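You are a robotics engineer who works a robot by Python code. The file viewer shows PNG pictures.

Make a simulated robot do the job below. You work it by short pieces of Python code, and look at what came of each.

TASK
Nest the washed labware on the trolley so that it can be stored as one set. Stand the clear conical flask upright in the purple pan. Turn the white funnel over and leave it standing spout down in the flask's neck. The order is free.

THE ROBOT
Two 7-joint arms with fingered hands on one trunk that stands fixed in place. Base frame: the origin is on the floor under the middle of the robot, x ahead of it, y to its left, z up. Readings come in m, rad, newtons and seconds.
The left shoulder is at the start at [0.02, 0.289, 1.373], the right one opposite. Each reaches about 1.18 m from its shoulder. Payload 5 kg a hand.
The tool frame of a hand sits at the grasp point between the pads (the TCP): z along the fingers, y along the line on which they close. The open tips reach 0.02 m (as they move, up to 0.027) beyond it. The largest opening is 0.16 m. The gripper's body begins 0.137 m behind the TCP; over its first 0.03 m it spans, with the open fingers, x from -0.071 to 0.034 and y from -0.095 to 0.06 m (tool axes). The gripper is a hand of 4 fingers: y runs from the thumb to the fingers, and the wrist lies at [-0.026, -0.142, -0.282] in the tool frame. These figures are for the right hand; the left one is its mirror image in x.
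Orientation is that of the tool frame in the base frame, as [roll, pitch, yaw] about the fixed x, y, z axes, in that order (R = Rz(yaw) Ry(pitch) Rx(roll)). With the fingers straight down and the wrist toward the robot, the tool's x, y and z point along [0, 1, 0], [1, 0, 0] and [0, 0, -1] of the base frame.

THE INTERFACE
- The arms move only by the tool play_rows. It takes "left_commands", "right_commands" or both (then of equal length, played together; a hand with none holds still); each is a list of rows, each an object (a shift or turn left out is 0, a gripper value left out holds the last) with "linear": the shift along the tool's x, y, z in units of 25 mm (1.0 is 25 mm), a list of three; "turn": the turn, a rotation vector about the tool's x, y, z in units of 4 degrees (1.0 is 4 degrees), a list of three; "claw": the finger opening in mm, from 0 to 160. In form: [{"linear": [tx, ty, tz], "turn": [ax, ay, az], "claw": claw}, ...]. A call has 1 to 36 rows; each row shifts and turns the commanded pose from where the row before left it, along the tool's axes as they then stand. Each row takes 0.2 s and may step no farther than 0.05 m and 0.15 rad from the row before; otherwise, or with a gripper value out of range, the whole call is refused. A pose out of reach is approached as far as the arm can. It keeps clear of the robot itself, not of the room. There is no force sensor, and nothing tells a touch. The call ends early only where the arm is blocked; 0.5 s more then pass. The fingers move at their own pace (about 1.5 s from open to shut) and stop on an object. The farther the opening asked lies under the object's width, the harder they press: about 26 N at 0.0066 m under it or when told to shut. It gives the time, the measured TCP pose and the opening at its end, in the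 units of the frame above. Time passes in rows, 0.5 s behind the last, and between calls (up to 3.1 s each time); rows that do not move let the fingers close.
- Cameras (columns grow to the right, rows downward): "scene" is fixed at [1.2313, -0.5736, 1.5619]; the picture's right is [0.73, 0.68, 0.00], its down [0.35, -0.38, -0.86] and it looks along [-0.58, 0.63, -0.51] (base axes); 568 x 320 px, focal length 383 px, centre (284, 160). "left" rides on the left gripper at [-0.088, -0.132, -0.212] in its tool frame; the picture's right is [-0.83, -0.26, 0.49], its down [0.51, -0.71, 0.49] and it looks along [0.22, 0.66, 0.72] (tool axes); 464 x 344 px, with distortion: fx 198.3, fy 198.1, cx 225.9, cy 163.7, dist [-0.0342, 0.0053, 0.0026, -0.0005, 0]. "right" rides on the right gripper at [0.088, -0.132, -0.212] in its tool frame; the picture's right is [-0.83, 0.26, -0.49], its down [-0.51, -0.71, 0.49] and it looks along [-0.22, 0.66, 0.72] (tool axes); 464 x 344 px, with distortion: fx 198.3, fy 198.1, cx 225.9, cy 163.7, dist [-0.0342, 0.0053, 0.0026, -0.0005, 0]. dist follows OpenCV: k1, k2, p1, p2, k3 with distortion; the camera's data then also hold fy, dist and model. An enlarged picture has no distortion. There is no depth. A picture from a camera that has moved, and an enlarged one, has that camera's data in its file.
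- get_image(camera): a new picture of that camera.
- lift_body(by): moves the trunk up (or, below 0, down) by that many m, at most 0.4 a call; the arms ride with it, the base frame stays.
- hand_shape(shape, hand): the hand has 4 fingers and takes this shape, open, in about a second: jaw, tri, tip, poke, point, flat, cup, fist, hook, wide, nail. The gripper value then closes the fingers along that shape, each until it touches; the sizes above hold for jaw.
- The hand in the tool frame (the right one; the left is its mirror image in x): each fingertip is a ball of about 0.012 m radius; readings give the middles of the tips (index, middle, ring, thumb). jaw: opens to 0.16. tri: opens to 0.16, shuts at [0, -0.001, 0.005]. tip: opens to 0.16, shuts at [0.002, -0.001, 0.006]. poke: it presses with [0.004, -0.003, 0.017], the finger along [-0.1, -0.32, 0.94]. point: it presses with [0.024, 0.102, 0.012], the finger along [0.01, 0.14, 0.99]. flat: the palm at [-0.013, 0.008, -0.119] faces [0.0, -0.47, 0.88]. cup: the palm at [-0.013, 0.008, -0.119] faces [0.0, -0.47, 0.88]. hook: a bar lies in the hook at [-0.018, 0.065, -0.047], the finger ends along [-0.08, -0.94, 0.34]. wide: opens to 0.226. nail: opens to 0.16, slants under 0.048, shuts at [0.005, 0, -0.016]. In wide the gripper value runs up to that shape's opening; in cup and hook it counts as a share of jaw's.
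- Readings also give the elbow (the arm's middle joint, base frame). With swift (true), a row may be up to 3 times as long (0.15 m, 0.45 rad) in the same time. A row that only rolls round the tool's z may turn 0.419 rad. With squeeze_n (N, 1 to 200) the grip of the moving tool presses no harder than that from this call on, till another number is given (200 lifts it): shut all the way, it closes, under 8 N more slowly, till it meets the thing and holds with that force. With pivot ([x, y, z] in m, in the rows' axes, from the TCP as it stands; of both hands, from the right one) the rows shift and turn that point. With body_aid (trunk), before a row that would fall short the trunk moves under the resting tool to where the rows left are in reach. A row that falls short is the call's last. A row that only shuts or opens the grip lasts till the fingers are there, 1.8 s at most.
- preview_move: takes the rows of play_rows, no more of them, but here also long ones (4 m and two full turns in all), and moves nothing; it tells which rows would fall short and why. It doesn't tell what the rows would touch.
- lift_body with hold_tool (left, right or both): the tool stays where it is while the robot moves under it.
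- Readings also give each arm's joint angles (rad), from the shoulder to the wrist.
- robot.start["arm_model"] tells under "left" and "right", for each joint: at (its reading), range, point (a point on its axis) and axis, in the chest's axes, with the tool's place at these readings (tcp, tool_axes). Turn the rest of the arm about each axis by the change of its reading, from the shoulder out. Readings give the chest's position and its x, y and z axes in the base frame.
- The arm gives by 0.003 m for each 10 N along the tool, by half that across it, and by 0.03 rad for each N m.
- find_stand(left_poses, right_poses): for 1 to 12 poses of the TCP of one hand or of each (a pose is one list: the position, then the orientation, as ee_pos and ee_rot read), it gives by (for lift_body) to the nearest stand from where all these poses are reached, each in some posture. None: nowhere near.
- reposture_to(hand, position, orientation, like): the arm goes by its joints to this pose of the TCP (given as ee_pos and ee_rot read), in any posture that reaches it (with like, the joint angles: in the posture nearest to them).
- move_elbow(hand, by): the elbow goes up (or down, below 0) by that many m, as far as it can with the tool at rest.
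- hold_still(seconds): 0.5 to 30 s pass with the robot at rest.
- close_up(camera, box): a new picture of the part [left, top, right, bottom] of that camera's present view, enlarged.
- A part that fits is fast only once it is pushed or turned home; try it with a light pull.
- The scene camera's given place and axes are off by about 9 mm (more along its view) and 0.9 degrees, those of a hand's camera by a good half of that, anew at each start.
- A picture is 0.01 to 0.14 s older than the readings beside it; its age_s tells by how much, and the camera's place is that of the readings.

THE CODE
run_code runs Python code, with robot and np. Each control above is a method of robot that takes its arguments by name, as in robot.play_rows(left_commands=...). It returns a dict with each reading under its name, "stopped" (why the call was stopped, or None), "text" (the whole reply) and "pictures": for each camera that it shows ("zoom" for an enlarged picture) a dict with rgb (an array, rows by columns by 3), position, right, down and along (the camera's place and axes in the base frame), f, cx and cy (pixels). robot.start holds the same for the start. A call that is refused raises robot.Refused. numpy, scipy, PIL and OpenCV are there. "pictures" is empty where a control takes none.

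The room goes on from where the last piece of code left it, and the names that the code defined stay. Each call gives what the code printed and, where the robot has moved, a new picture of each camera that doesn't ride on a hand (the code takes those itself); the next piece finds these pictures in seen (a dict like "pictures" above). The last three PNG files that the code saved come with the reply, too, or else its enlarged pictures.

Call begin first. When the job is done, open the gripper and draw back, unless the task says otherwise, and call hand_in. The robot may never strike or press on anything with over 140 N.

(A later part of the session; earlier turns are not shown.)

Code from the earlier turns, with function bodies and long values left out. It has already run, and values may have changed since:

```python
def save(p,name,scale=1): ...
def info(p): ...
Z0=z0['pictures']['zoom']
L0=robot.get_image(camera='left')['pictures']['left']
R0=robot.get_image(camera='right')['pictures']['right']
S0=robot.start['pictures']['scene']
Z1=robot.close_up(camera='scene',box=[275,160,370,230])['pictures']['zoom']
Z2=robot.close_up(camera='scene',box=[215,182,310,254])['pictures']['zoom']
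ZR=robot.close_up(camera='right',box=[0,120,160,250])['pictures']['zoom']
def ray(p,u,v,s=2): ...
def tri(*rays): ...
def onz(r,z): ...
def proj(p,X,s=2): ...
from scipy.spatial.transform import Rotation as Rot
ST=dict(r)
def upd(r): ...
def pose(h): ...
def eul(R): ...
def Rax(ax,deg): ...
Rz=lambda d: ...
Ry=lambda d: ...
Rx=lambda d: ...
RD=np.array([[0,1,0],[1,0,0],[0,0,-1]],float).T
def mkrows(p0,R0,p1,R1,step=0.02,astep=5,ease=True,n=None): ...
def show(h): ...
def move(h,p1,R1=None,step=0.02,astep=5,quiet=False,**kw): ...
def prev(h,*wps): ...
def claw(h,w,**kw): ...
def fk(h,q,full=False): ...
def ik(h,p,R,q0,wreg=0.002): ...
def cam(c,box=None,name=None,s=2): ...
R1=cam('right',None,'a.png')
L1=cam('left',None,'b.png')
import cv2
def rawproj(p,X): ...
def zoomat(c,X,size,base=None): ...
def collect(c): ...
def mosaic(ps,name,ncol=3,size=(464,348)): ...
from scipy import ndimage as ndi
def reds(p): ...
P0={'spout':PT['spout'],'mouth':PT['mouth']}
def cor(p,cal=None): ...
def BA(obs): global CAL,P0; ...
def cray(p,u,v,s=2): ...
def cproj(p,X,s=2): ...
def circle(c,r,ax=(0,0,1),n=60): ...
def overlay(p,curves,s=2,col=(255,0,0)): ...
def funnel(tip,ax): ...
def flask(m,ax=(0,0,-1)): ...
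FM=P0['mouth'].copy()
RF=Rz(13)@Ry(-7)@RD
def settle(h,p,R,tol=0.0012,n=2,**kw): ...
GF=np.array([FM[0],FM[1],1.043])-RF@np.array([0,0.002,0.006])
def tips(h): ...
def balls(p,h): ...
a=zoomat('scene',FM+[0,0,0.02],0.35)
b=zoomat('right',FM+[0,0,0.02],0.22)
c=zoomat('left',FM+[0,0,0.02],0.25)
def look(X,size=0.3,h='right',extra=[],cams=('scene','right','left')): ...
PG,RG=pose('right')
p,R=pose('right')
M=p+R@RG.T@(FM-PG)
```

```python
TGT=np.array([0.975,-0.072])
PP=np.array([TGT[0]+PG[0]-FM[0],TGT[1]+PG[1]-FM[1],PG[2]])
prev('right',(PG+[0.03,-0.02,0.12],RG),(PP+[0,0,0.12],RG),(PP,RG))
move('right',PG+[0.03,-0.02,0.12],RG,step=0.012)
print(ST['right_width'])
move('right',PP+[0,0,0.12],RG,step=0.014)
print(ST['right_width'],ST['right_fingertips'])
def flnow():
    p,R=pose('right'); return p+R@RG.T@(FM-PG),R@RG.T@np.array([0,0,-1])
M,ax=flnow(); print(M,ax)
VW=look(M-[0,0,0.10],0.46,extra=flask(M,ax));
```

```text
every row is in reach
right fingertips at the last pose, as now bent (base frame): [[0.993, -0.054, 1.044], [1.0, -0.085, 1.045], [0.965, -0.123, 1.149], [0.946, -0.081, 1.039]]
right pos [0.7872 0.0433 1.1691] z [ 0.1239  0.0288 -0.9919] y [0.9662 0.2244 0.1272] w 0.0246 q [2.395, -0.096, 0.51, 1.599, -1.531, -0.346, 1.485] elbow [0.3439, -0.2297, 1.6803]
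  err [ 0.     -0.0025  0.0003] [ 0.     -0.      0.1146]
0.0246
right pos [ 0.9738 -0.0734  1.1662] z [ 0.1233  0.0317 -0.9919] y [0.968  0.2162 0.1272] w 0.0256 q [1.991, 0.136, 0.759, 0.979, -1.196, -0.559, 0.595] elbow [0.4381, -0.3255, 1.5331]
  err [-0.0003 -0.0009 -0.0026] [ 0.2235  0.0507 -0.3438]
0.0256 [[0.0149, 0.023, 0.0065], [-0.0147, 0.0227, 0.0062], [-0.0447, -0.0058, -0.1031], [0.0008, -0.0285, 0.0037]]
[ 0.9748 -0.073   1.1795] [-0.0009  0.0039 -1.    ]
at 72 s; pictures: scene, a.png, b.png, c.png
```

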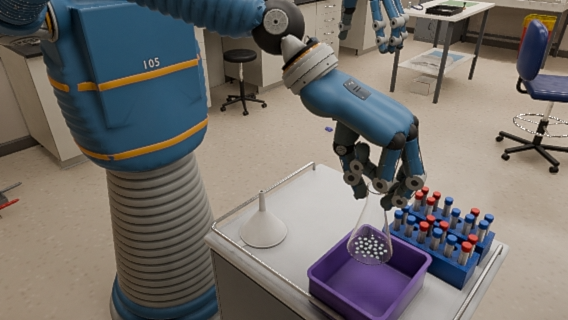

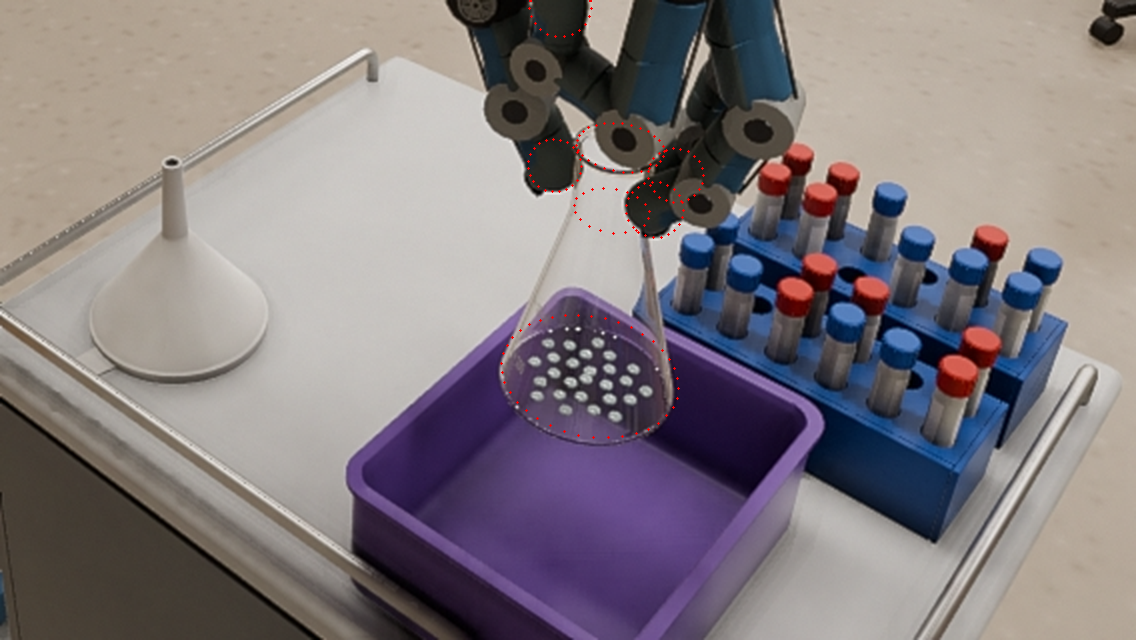

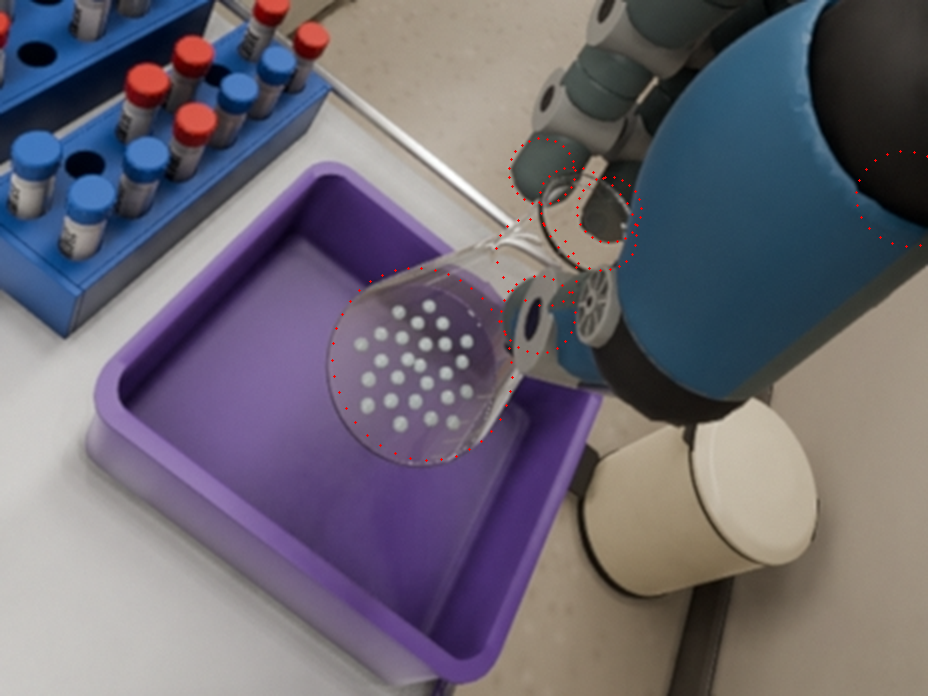

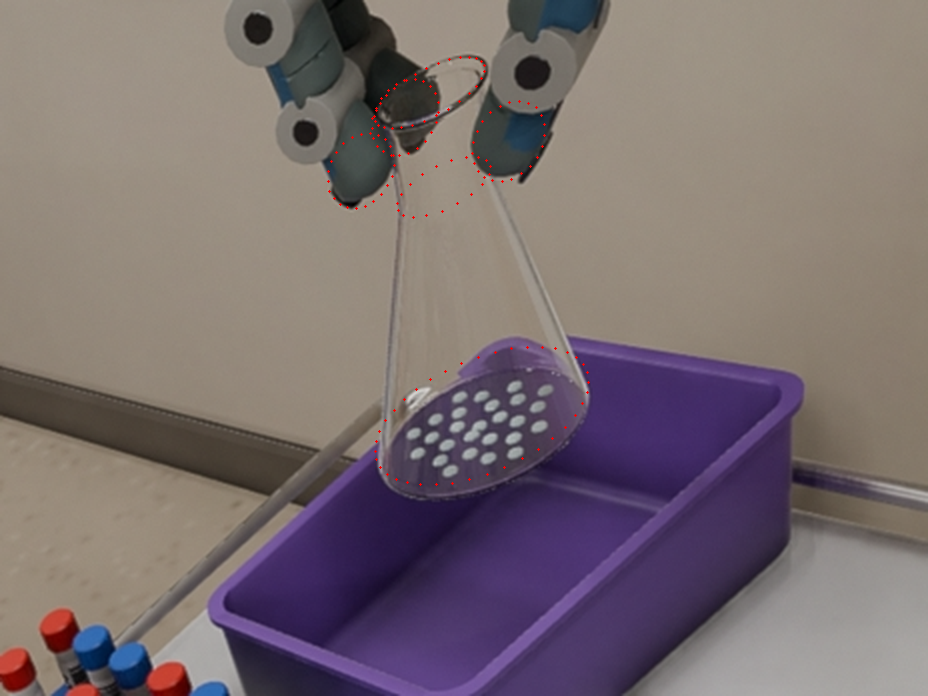

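```python
move('right',PP+[0,0,0.03],RG,step=0.012)
move('right',PP+[0,0,0.011],RG,step=0.005)
M,ax=flnow(); print(M,ax)
VW=look(M-[0,0,0.08],0.26,extra=flask(M,ax));
```

```text
right pos [ 0.973  -0.0722  1.0792] z [ 0.1249  0.0248 -0.9919] y [0.9663 0.2239 0.1272] w 0.0246 q [1.916, 0.106, 0.668, 0.995, -1.264, -0.435, 0.698] elbow [0.4483, -0.3146, 1.4934]
  err [-0.0011  0.0003  0.0004] [-0.2233 -0.0515  0.0573]
right pos [ 0.9733 -0.071   1.0598] z [ 0.1229  0.0243 -0.9921] y [0.9665 0.224  0.1253] w 0.0246 q [1.89, 0.094, 0.656, 0.976, -1.262, -0.419, 0.702] elbow [0.4523, -0.3127, 1.4819]
  err [-0.0008  0.0015  0.    ] [-0.2491  0.0601  0.0571]
[ 0.9742 -0.0705  1.0731] [-0.001  -0.0043 -1.    ]
at 77 s; pictures: scene, a.png, b.png, c.png
```

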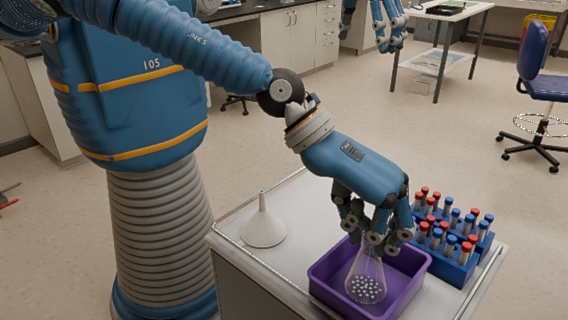

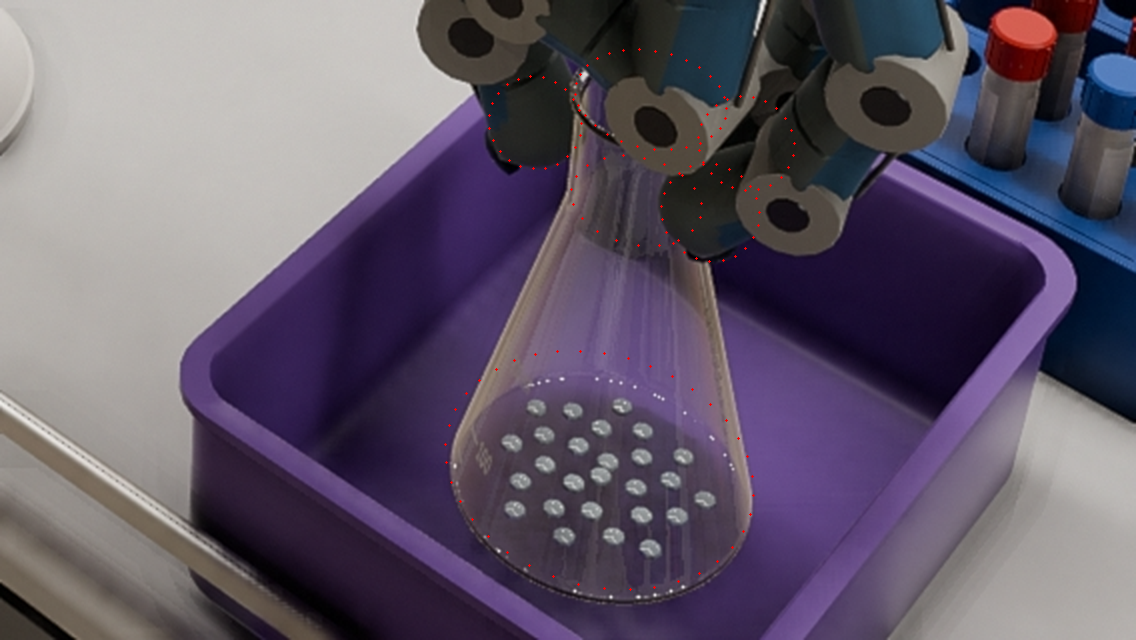

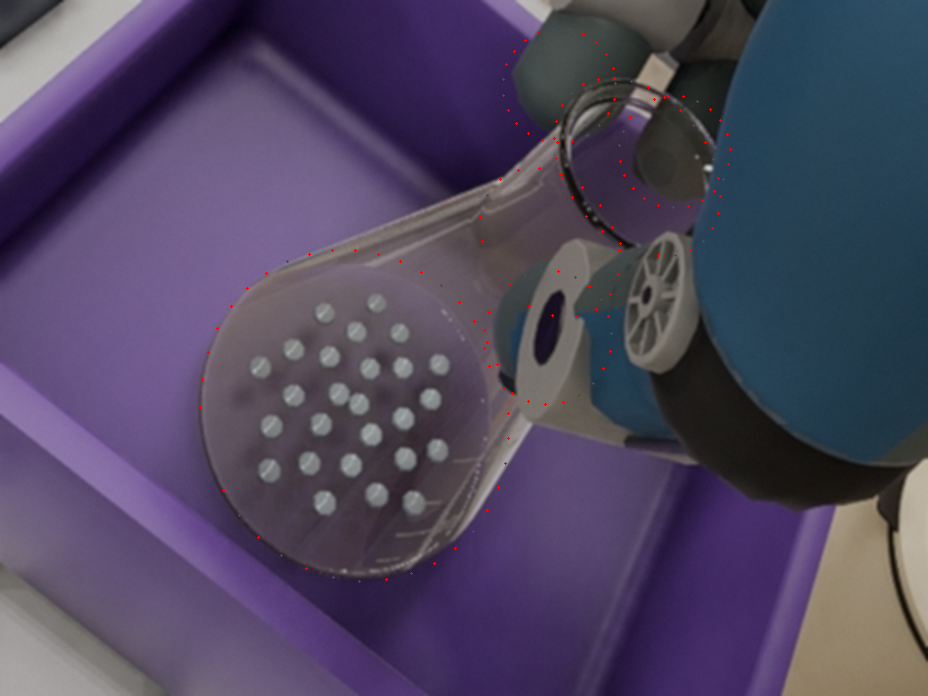

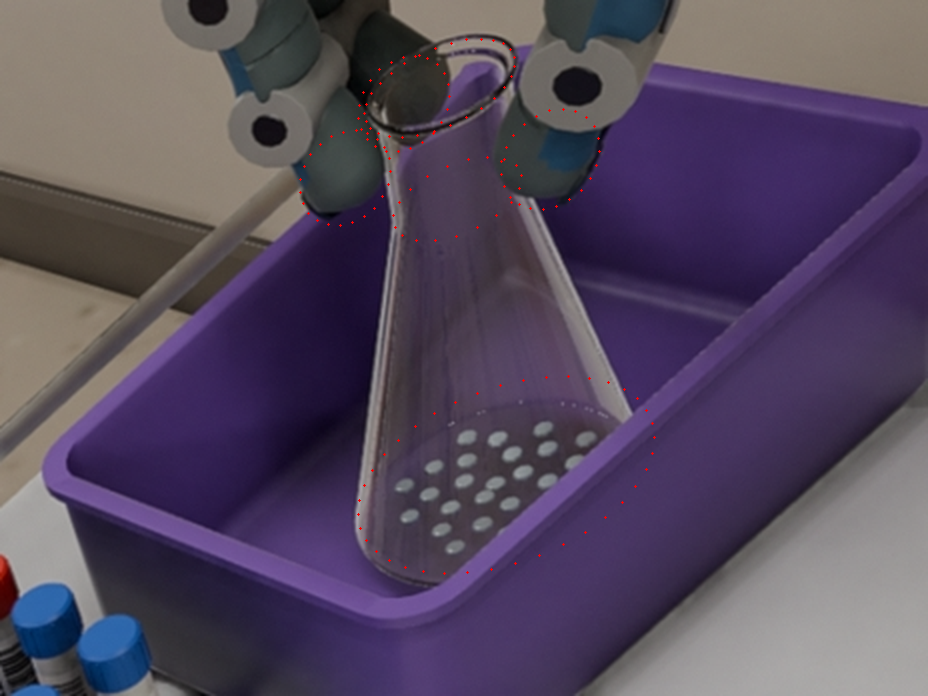

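```python
def shift(h,d,n=1):
    p,R=pose(h); v=(R.T@np.array(d,float)/n/0.025).tolist()
    r=upd(robot.play_rows(**{h+'_commands':[{'linear':v}]*n}))
    if r['stopped']: print('STOPPED',r['stopped'])
    return r
BOX=[320,255,415,309]
def beads():
    p=cam('scene',BOX); a=p['rgb'].astype(float)
    m=(a[...,1]>110)&(a[...,2]>110)&(a[...,0]<a[...,2]+2)&(np.abs(a[...,1]-a[...,2])<14)
    m=ndi.binary_opening(m,iterations=2); l,n=ndi.label(m)
    cs=np.array([np.array(ndi.center_of_mass(l==k))[::-1] for k in range(1,n+1) if 40<(l==k).sum()<400])
    return p,cs
pb,c0=beads(); print(len(c0),c0.mean(0),pose('right')[0]); ims=[pb]
for i in range(4):
    shift('right',[0,0,-0.002]); pb,c1=beads(); ims.append(pb)
    d=np.array([c1[np.argmin(np.linalg.norm(c1-c,axis=1))]-c for c in c0]); print(len(c1),np.median(d,0),pose('right')[0],ST['right_fingertips'][3]); c0=c1
mosaic(ims,'a.png',2,(568,320))
```

```text
26 [271.6414 185.4694] [ 0.9733 -0.071   1.0598]
26 [-2.1337  5.7372] [ 0.9731 -0.0713  1.058 ] [0.0009, -0.0293, 0.0047]
26 [0.6713 2.2438] [ 0.9739 -0.0711  1.0549] [0.0009, -0.0293, 0.0047]
26 [-1.7699  3.2746] [ 0.974  -0.071   1.0535] [0.0009, -0.0293, 0.0047]
26 [-0.2189  0.0563] [ 0.9738 -0.0711  1.0534] [0.0009, -0.0293, 0.0047]
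at 79 s; pictures: scene, a.png
```

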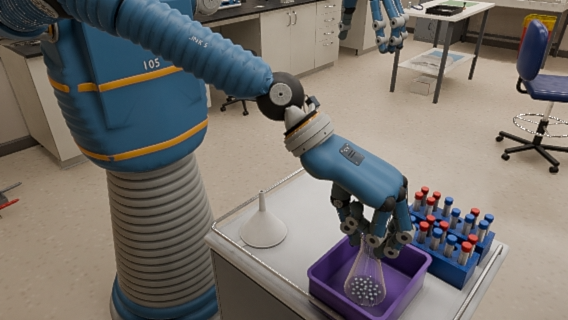

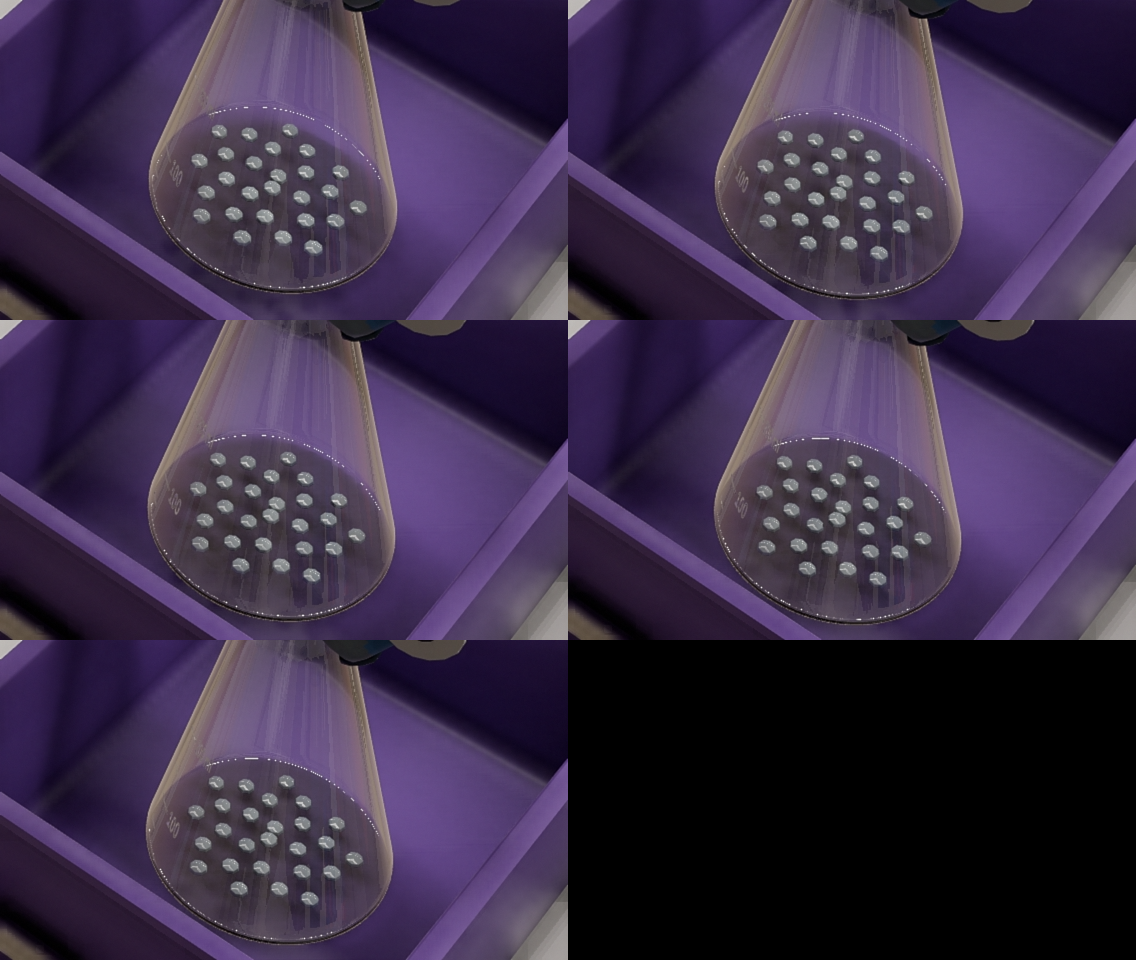

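```python
shift('right',[0,0,-0.0015]); pb,c1=beads()
d=np.array([c1[np.argmin(np.linalg.norm(c1-c,axis=1))]-c for c in c0]); dm=np.median(d,0); print(len(c1),dm,pose('right')[0],ST['right_fingertips']); c0=c1
if abs(dm[1])<1.0:
    claw('right',42); claw('right',70)
    pb,c1=beads(); d=np.array([c1[np.argmin(np.linalg.norm(c1-c,axis=1))]-c for c in c0]); print('after opening',np.median(d,0),pose('right')[0])
    VW=look(M-[0,0,0.06],0.26)
```

```text
26 [-0.5611  0.2478] [ 0.9739 -0.0713  1.0532] [[0.015, 0.0226, 0.0068], [-0.0151, 0.0232, 0.0063], [-0.0447, -0.0058, -0.1031], [0.0009, -0.0293, 0.0047]]
right width 0.042 [[0.0162, 0.0329, 0.0067], [-0.0151, 0.0328, 0.006], [-0.0451, -0.011, -0.0867], [-0.0007, -0.0358, 0.0049]] None
right width 0.0668 [[0.0155, 0.0468, 0.0068], [-0.0148, 0.0481, 0.0069], [-0.0451, -0.011, -0.0867], [-0.0003, -0.0489, 0.0049]] None
after opening [-5.1704  0.0443] [ 0.9738 -0.0726  1.0494]
at 82 s; pictures: scene, a.png, b.png, c.png
```

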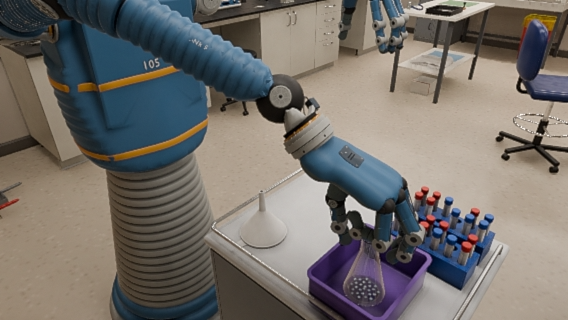

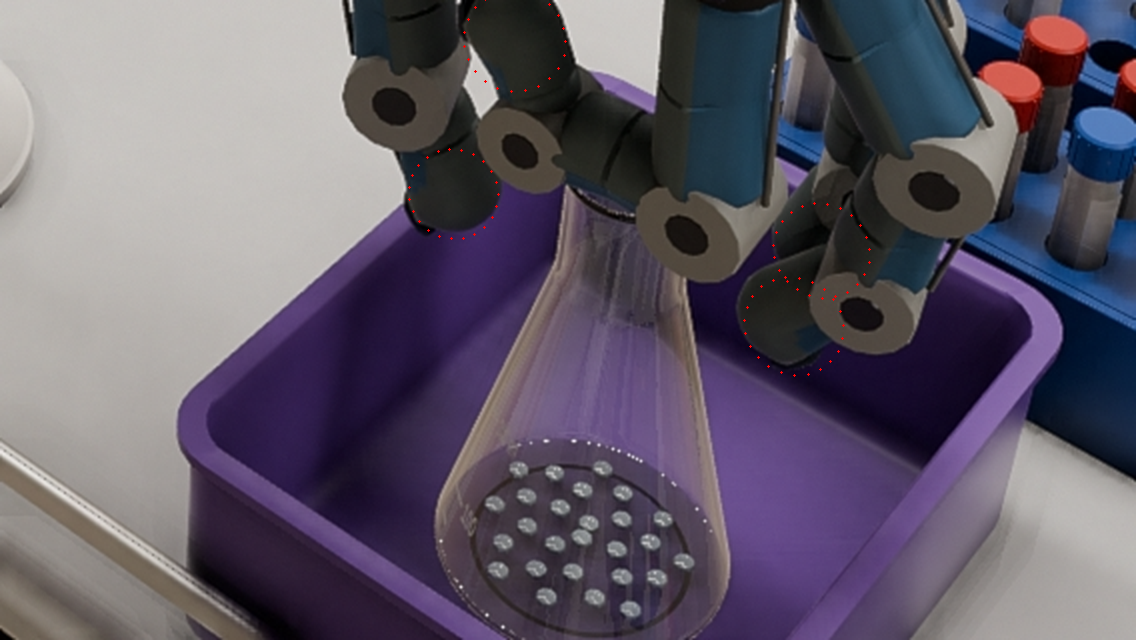

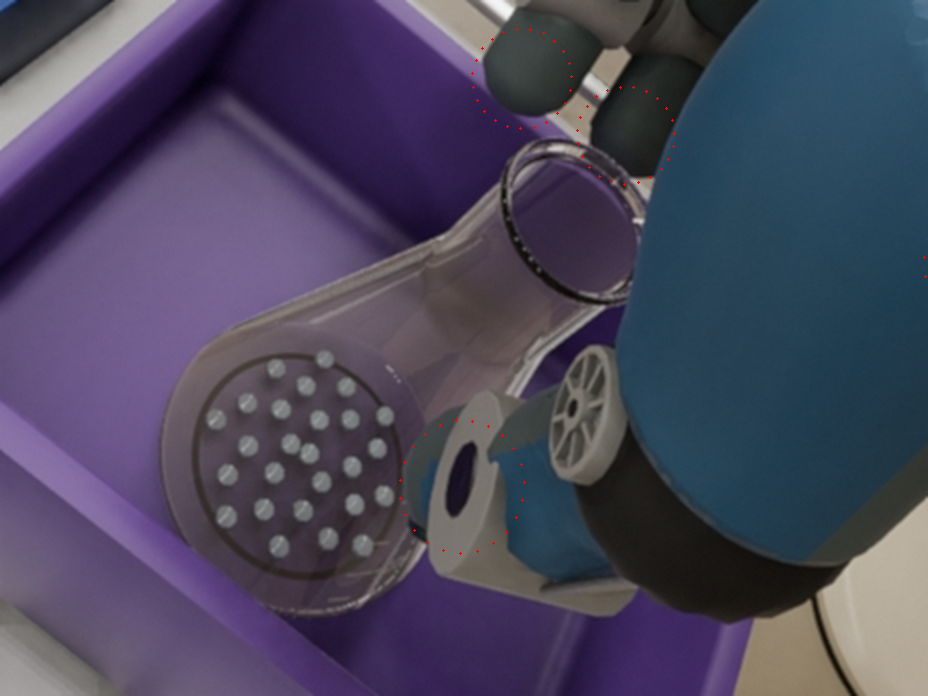

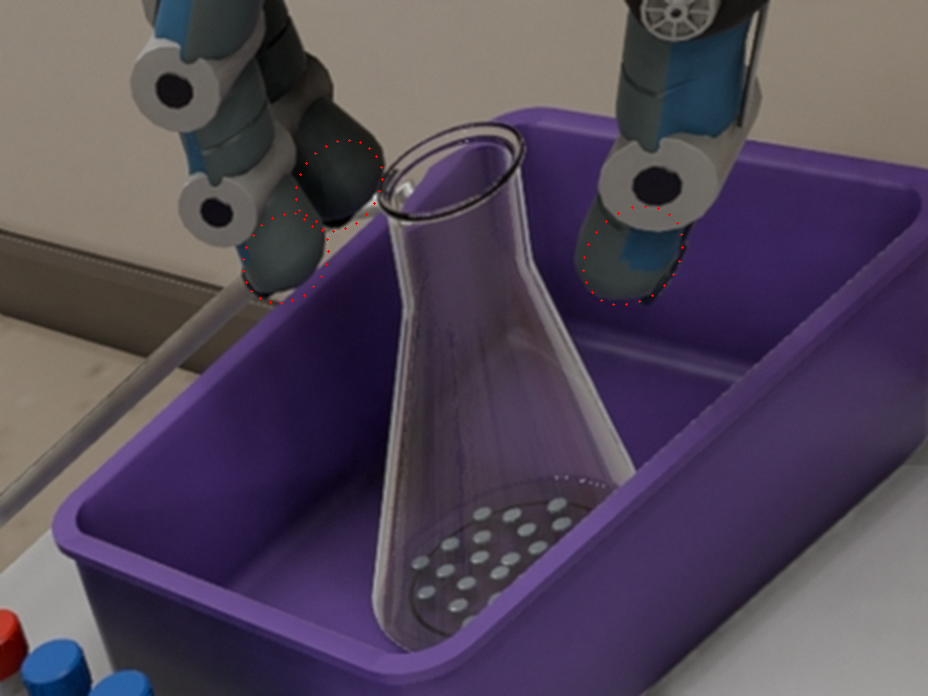

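```python
p,R=pose('right')
move('right',p+[0,0,0.09],RG,step=0.012)
move('right',[0.88,-0.13,1.18],RG,step=0.02)
M=np.array([0.974,-0.072,1.066])
FV=[zoomat(c,M,0.1) for c in ['scene','right','left']]
for p,n in zip(FV,['a.png','b.png','c.png']): overlay(p,flask(M)[:1]).save(n)
```

```text
right pos [ 0.9725 -0.0716  1.1396] z [ 0.1228  0.0339 -0.9919] y [0.9659 0.2257 0.1272] w 0.0668 q [1.97, 0.129, 0.726, 0.99, -1.199, -0.511, 0.614] elbow [0.4417, -0.3221, 1.5244]
  err [-0.0013  0.001   0.0002] [0.2791 0.0648 0.2292]
right pos [ 0.8805 -0.1306  1.1811] z [ 0.1213  0.027  -0.9922] y [0.9685 0.2158 0.1243] w 0.0669 q [2.251, 0.255, 0.565, 1.438, -1.375, -0.405, 0.916] elbow [0.3781, -0.3852, 1.6241]
  err [ 0.0005 -0.0006  0.0011] [-0.038   0.1676 -0.4011]
at 87 s; pictures: scene, a.png, b.png, c.png
```

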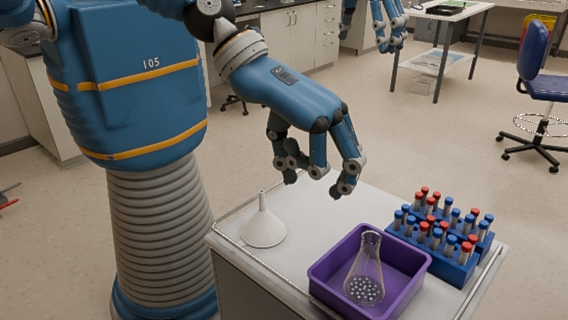

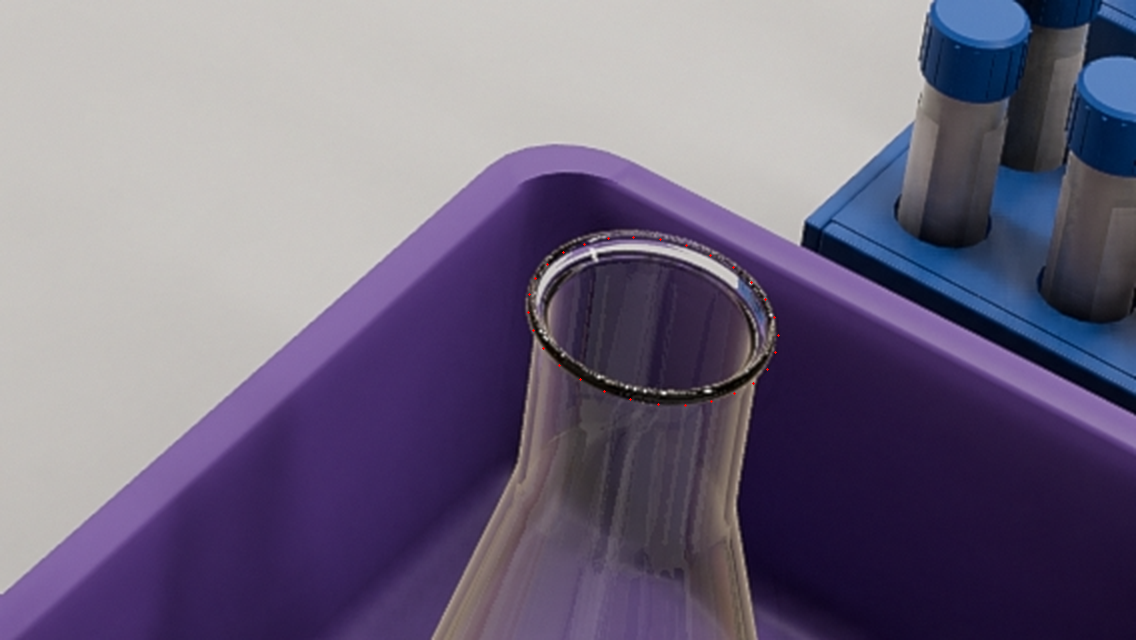

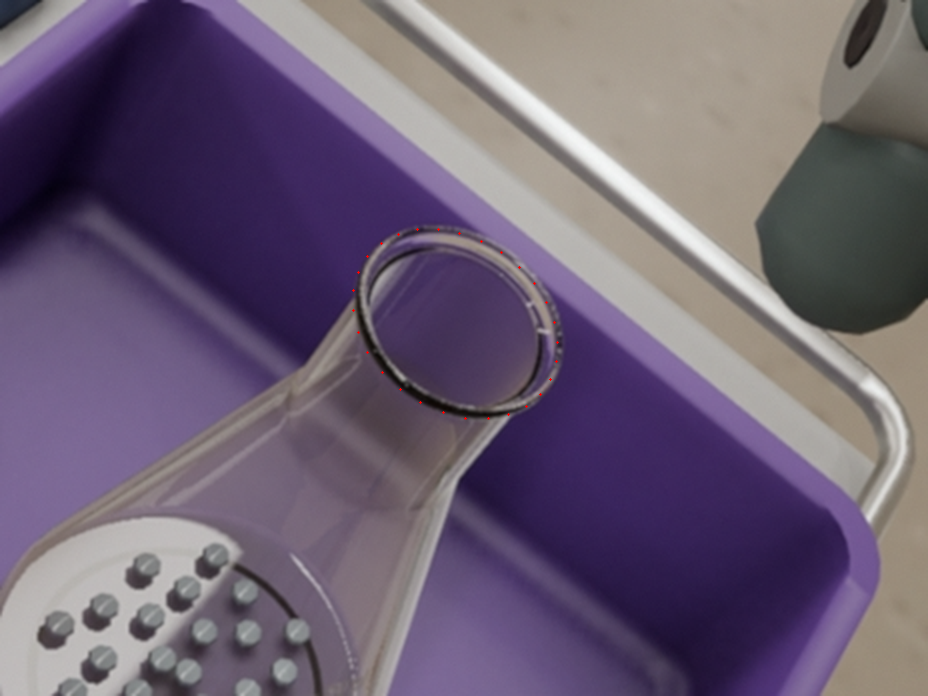

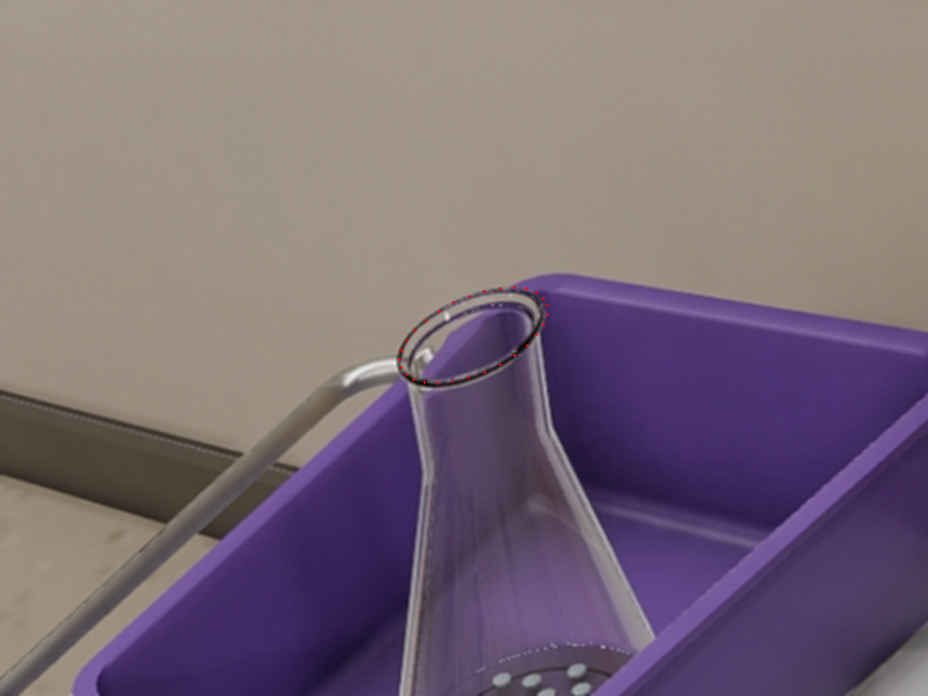

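```python
FM2,e=tri(cray(FV[0],652,316),cray(FV[1],459,321),cray(FV[2],472,338)); print('mouth',FM2,e)
def rray(p,u,v,s=2):
    q=cor(p)
    if 'dist' not in p: return ray(q,u,v,s)
    K=np.array([[p['f'],0,p['cx']],[0,p['fy'],p['cy']],[0,0,1]])
    x,y=cv2.undistortPoints(np.array([[[u/s,v/s]]],float),K,np.array(p['dist']))[0,0]
    d=q['along']+x*q['right']+y*q['down']; return q['position'],d/np.linalg.norm(d)
L0['cam']='left'; R0['cam']='right'; S0['cam']='scene'; Z0['cam']='scene'
print('handle corner L',tri(rray(L0,722,552),rray(L1,760,436)))
print('handle corner R',tri(rray(R0,92,565),rray(R1,188,662)))
print('rail end',tri(rray(L0,667,510),rray(L1,708,402),rray(Z1,482,25)))
print('rail corner',tri(rray(R0,158,523),rray(R1,288,604),rray(Z2,125,385)))
print('trolley corner',onz(rray(L0,634,540),0.918),onz(rray(R1,290,632),0.918))
tab=onz(cray(ZR,565,600),0.919); print('tab',tab,np.degrees(np.arctan2(tab[1]-P0['spout'][1],tab[0]-P0['spout'][0])))
for t in [0,2,3,4]:
    R=Rz(3)@Ry(-t)@RD
    print(t); prev('right',([0.88,-0.1,1.21],R),([0.973,-0.072,1.205],R),([0.973,-0.072,1.135],R))
```

```text
mouth [ 0.9738 -0.0717  1.066 ] [0.0003, 0.0006, 0.0006]
handle corner L (array([0.5551, 0.1866, 0.8282]), [0.0016, 0.0016])
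handle corner R (array([ 0.5486, -0.1156,  0.8252]), [0.0008, 0.0008])
rail end (array([0.6024, 0.2215, 0.9457]), [0.0034, 0.0038, 0.0016])
rail corner (array([ 0.6063, -0.1677,  0.9471]), [0.0013, 0.0015, 0.0014])
trolley corner [0.5923 0.2702 0.918 ] [ 0.5914 -0.1854  0.918 ]
tab [ 0.6776 -0.1597  0.919 ] -101.05829560197515
0
every row is in reach
right fingertips at the last pose, as now bent (base frame): [[1.02, -0.052, 1.128], [1.021, -0.083, 1.129], [0.965, -0.117, 1.222], [0.925, -0.074, 1.13]]
2
every row is in reach
right fingertips at the last pose, as now bent (base frame): [[1.02, -0.052, 1.129], [1.021, -0.083, 1.13], [0.962, -0.117, 1.221], [0.925, -0.073, 1.128]]
3
every row is in reach
right fingertips at the last pose, as now bent (base frame): [[1.02, -0.052, 1.13], [1.022, -0.083, 1.131], [0.96, -0.117, 1.221], [0.925, -0.073, 1.127]]
4
every row is in reach
right fingertips at the last pose, as now bent (base frame): [[1.02, -0.052, 1.131], [1.021, -0.083, 1.132], [0.959, -0.117, 1.22], [0.925, -0.073, 1.126]]
at 87 s; pictures: scene
```

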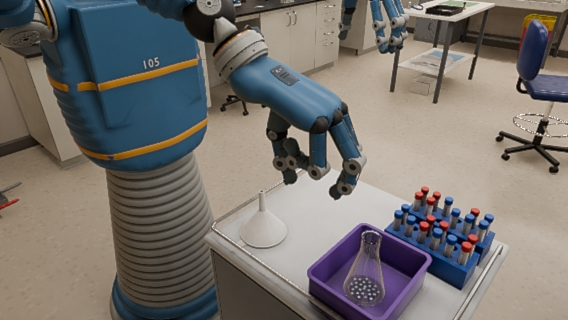

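```python
move('right',[0.70,-0.38,1.27],Rz(15)@RD,step=0.025)
def RS(yaw,up=1,pitch=0):
    z=np.array([1,0,0.]); x=np.array([0,0,float(up)]); y=np.cross(z,x)
    return Rz(yaw)@Ry(pitch)@np.array([x,y,z]).T
RP=RS(15,1,4)
SP=P0['spout'].copy()
GP=np.array([SP[0],SP[1],1.0165])-RP@np.array([0,-0.001,0.006]); print(GP)
RH=RS(-68,-1,0); PH=np.array([0.72,-0.04,1.10])
rv=Rot.from_matrix(RH@RP.T).as_rotvec(); print(np.degrees(np.linalg.norm(rv)),rv/np.linalg.norm(rv))
axf=rv/np.linalg.norm(rv); ang=np.degrees(np.linalg.norm(rv))
if axf[0]>0: axf=-axf; ang=360-ang
RM=Rax(axf,ang/2)@RP; print('mid',RM.T)
wps=[([0.68,0.10,1.20],RP),(GP+[0,0,0.10],RP),(GP,RP),(GP+[0.01,0.02,0.14],RP),([0.71,-0.05,1.15],RM),([0.72,-0.04,1.14],RH),(PH,RH)]
prev('left',*wps)
def sim(h,wps,n=6):
    q=np.array(ST[h+'_joint angles']); p0,R0=pose(h)
    for p1,R1 in wps:
        p1=np.array(p1,float); rv=Rot.from_matrix(R0.T@R1).as_rotvec()
        for s in np.linspace(0,1,n+1)[1:]:
            q,e=ik(h,p0+(p1-p0)*s,R0@Rot.from_rotvec(rv*s).as_matrix(),q)
        pts=fk(h,q,True)[2]; print(np.round(q,2),round(e,4),'elbow',pts[3],'wrist',pts[5]); p0,R0=p1,R1
sim('left',wps)
```

```text
right pos [ 0.6999 -0.3808  1.2671] z [ 0.0081 -0.0009 -1.    ] y [0.9658 0.2592 0.0076] w 0.0669 q [2.649, 0.862, 0.499, 1.805, -1.227, -0.716, 0.38] elbow [0.1884, -0.6186, 1.6278]
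  err [-0.0001 -0.0008 -0.0029] [-0.0533 -0.4647  0.0238]
[ 0.6871 -0.0855  1.0169]
177.34982178730064 [-0.8946  0.446   0.0261]
mid [[ 0.4688  0.883  -0.0238]
 [ 0.6101 -0.3042  0.7316]
 [ 0.6387 -0.3575 -0.6813]]
every row is in reach
left fingertips at the last pose, as now bent (base frame): [[0.806, -0.012, 1.112], [0.807, -0.013, 1.082], [0.806, -0.007, 1.053], [0.634, -0.079, 1.101]]
[ 2.25  0.11  0.42  2.35 -0.15  1.49 -1.92] 0.0 elbow [0.3868 0.3215 1.6293] wrist [0.3732 0.1652 1.246 ]
[ 1.99 -0.21  0.64  2.01  0.1   1.53 -2.02] 0.0 elbow [0.4264 0.1752 1.5252] wrist [ 0.3803 -0.0204  1.1629]
[ 1.78 -0.27  0.53  1.87  0.02  1.59 -1.98] 0.0 elbow [0.4423 0.1512 1.4348] wrist [ 0.3803 -0.0204  1.0629]
[ 2.08 -0.15  0.65  2.07  0.1   1.48 -2.03] 0.0 elbow [0.4169 0.202  1.5633] wrist [ 0.3903 -0.0004  1.2029]
[ 1.77  0.51  1.    2.1  -0.24  1.09 -1.05] 0.0 elbow [0.421  0.4798 1.435 ] wrist [0.4554 0.1174 1.2373]
[ 1.13  0.69  1.49  1.94 -0.67  0.79  0.29] 0.0 elbow [0.3493 0.5475 1.2133] wrist [0.4823 0.168  1.1136]
[ 1.06  0.67  1.49  1.88 -0.77  0.78  0.35] 0.0 elbow [0.3431 0.5402 1.1905] wrist [0.4823 0.1681 1.0735]
at 91 s; pictures: scene
```

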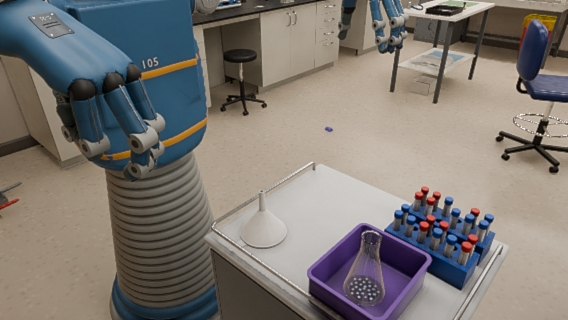

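```python
upd(robot.hand_shape(shape='tri',hand='left')); claw('left',60)
move('left',[0.68,0.14,1.22],RP,step=0.02,astep=5)
move('left',GP+[0,0,0.10],RP,step=0.02)
VW=look(SP+[-0.03,0,0.03],0.45,h='left',extra=funnel(SP,[0,0,-1]));
```

```text
left width 0.06 [[-0.0153, 0.0415, 0.006], [0.0148, 0.0423, 0.0065], [0.0453, -0.0119, -0.0868], [-0.0005, -0.0434, 0.0054]] None
left pos [0.6479 0.2964 1.2548] z [ 0.5129  0.3449 -0.7862] y [ 0.7419 -0.6388  0.2038] w 0.0601 q [2.833, -0.414, -0.297, 2.361, 2.409, -0.763, -3.011] elbow [0.1756, 0.1189, 1.7591]
  err [-0.0321  0.1564  0.0348] [-35.8657  36.1839  26.9424]
left pos [0.648  0.291  1.2556] z [ 0.5153  0.3425 -0.7856] y [ 0.7361 -0.6463  0.2011] w 0.0601 q [2.834, -0.419, -0.29, 2.361, 2.407, -0.764, -3.007] elbow [0.1769, 0.1157, 1.7562]
  err [-0.0391  0.3765  0.1387] [-35.5112  36.3433  26.517 ]
at 99 s; pictures: scene, a.png, b.png, c.png
```

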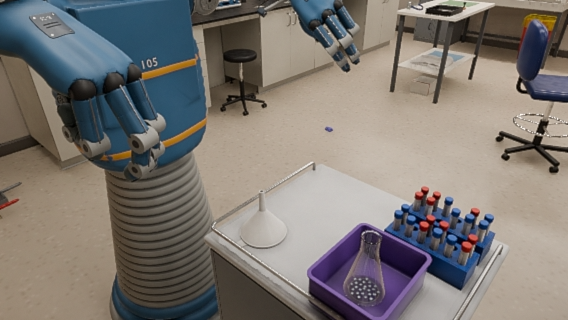

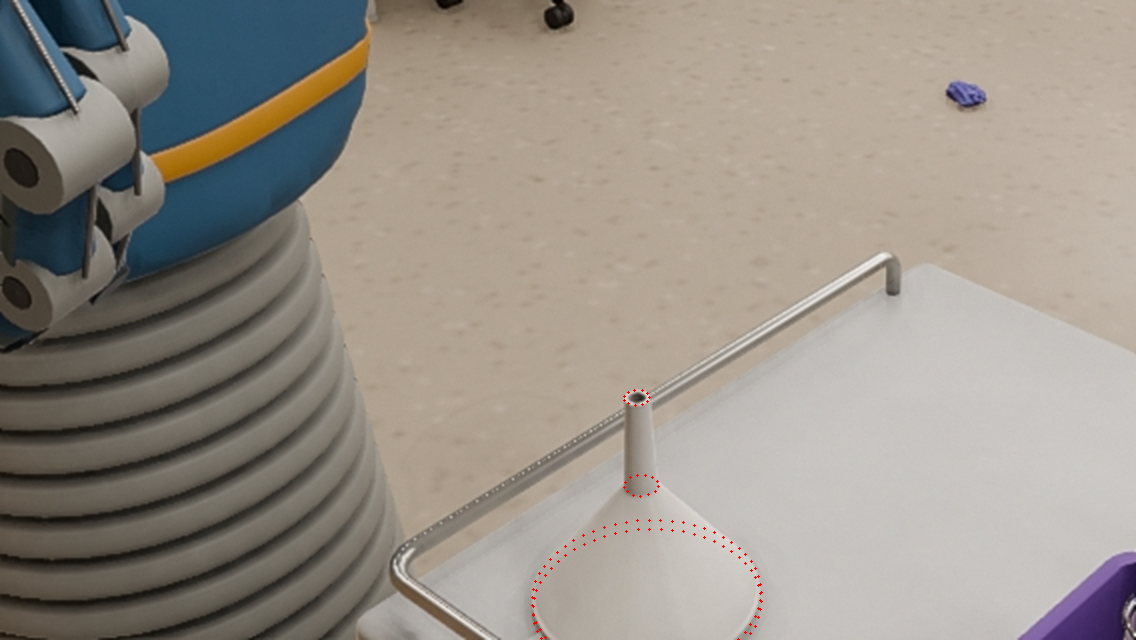

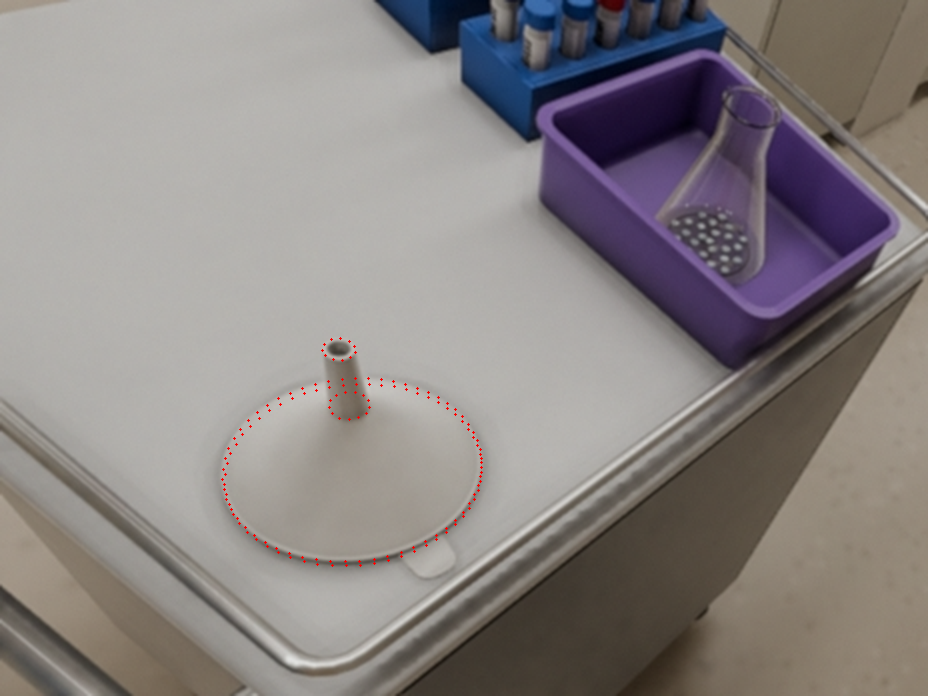

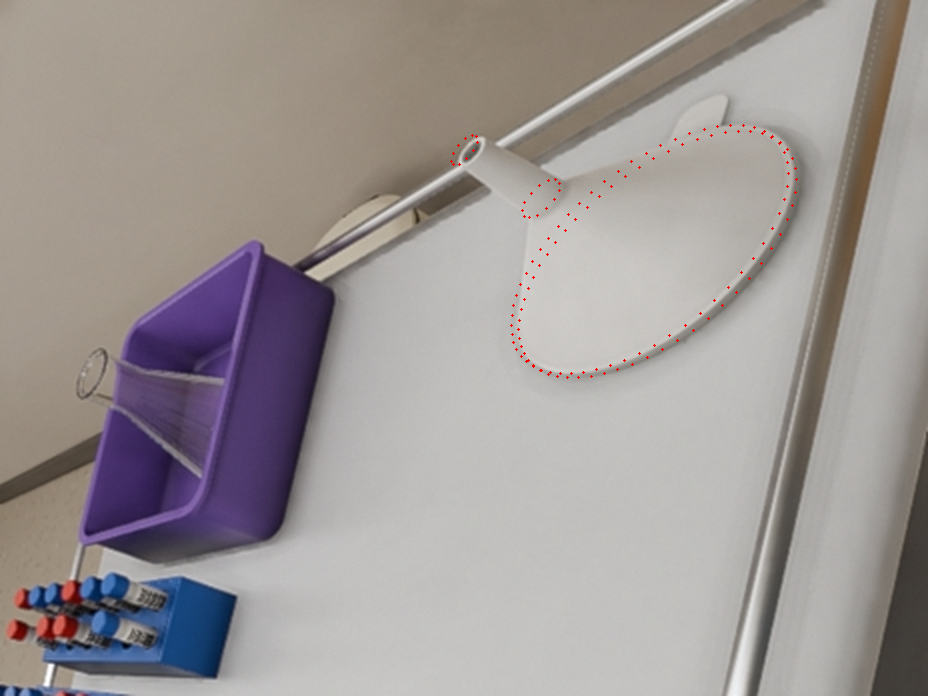

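```python
_move=move
def move(h,p1,R1=None,step=0.02,astep=5,quiet=False,lim=0.012,**kw):
    r=_move(h,p1,R1,step,astep,quiet,**kw); p,R=pose(h)
    if r['stopped'] or np.linalg.norm(p-np.array(p1))>lim or (R1 is not None and np.linalg.norm(Rot.from_matrix(R@R1.T).as_rotvec())>0.06):
        print(r['text']); raise RuntimeError('fell short')
    return r
tp=np.array([0.72,0.18,1.24])
q,e=ik('left',tp,RP,np.array([2.0,0.2,0.6,2.2,-0.15,1.45,-1.9])); print(q,e,fk('left',q,True)[2][3])
r=upd(robot.reposture_to(hand='left',position=tp.tolist(),orientation=eul(RP),like=q.tolist())); print(r['text']); show('left')
```

```text
[ 2.3509  0.3667  0.3335  2.3278 -0.3368  1.2602 -1.9611] 1.4026670615492693e-05 [0.3423 0.4358 1.6468]
time_s: 105.5
left_ee_pos: [0.7201, 0.1805, 1.2383]
left_ee_rot: [-3.116, -1.5, 0.242]
left_width: 0.0601
left_shape: tri
left_fingertips: [[-0.0153, 0.0415, 0.006], [0.0148, 0.0423, 0.0065], [0.0453, -0.0119, -0.0868], [-0.0005, -0.0434, 0.0054]]
left_joint angles: [2.372, 0.346, 0.321, 2.353, -0.323, 1.286, -1.948]
left_elbow: [0.3394, 0.4308, 1.6543]
right_ee_pos: [0.7006, -0.3802, 1.2674]
right_ee_rot: [3.134, 0.001, 1.833]
right_width: 0.0669
right_shape: tri
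right_fingertips: [[0.0155, 0.0468, 0.0068], [-0.0148, 0.0481, 0.0069], [-0.0451, -0.011, -0.0867], [-0.0003, -0.0489, 0.0049]]
right_joint angles: [2.651, 0.859, 0.499, 1.806, -1.227, -0.716, 0.384]
right_elbow: [0.1897, -0.6171, 1.628]
trunk travel left (down, up): [-0.375, 0.315]
chest position: [0.0106, -0.0026, 1.3722]
chest axes: [[1.0, 0.0, -0.0069], [0.0, 1.0, 0.0016], [0.0069, -0.0016, 1.0]]
left pos [0.7201 0.1805 1.2383] z [ 0.962   0.2638 -0.0707] y [ 0.2643 -0.9644 -0.0018] w 0.0601 q [2.372, 0.346, 0.321, 2.353, -0.323, 1.286, -1.948] elbow [0.3394, 0.4308, 1.6543]
at 105 s; pictures: scene
```

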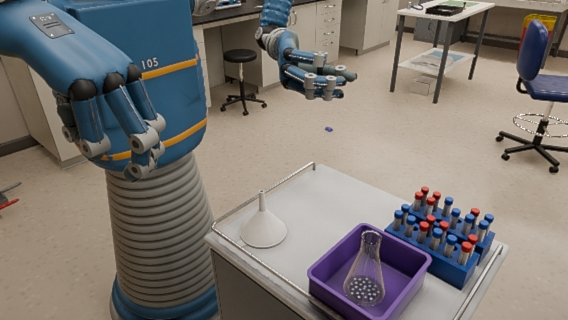

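```python
PFL=np.array([0.72,-0.03,1.19])
move('left',PFL,RP,step=0.02)
move('left',PFL,RM,astep=6)
move('left',PFL,RH,astep=6)
cam('scene',None,'a.png'); cam('right',None,'b.png')
move('left',PFL,RM,astep=6)
move('left',PFL,RP,astep=6)
move('left',GP+[0,0,0.09],RP,step=0.02)
cam('left',None,'c.png');
```

```text
left pos [ 0.7192 -0.0287  1.1916] z [ 0.9635  0.258  -0.0717] y [ 0.2585 -0.966  -0.0021] w 0.0601 q [2.149, -0.028, 0.649, 2.136, 0.049, 1.428, -2.053] elbow [0.4087, 0.2521, 1.597]
  err [-0.0008  0.0013  0.0016] [ 0.0885  0.1395 -0.0161]
left pos [ 0.7198 -0.032   1.19  ] z [ 0.6385 -0.363  -0.6787] y [ 0.6058 -0.3068  0.7341] w 0.0601 q [1.82, 0.588, 1.051, 2.152, -0.185, 1.031, -1.105] elbow [0.4017, 0.5107, 1.4521]
  err [-0.0002 -0.002   0.    ] [-0.109  -0.1788 -0.3813]
left pos [ 0.7187 -0.031   1.1896] z [ 0.378  -0.9258 -0.0022] y [ 0.9258  0.378  -0.0031] w 0.0601 q [1.143, 0.745, 1.576, 2.042, -0.524, 0.787, 0.155] elbow [0.3423, 0.5669, 1.2283]
  err [-0.0013 -0.001  -0.0004] [0.0495 0.2118 0.2085]
left pos [ 0.7211 -0.0285  1.1908] z [ 0.6402 -0.3614 -0.6779] y [ 0.6067 -0.3034  0.7347] w 0.0601 q [1.833, 0.593, 1.049, 2.154, -0.175, 1.03, -1.103] elbow [0.3988, 0.5135, 1.4521]
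  err [0.0011 0.0015 0.0008] [-0.1861 -0.2026 -0.1506]
left pos [ 0.7204 -0.0291  1.1894] z [ 0.9639  0.2568 -0.0697] y [ 0.2575 -0.9663  0.0005] w 0.0601 q [2.166, -0.038, 0.639, 2.135, 0.056, 1.419, -2.032] elbow [0.4038, 0.2508, 1.5961]
  err [ 0.0004  0.0009 -0.0006] [-0.0252 -0.0078 -0.0788]
left pos [ 0.6866 -0.087   1.1066] z [ 0.962   0.2638 -0.0697] y [ 0.2643 -0.9644 -0.002 ] w 0.0601 q [1.97, -0.194, 0.654, 2.03, 0.086, 1.567, -2.053] elbow [0.4318, 0.1833, 1.5144]
  err [-0.0005 -0.0015 -0.0003] [0.1109 0.0274 0.3279]
at 126 s; pictures: scene, a.png, b.png, c.png
```

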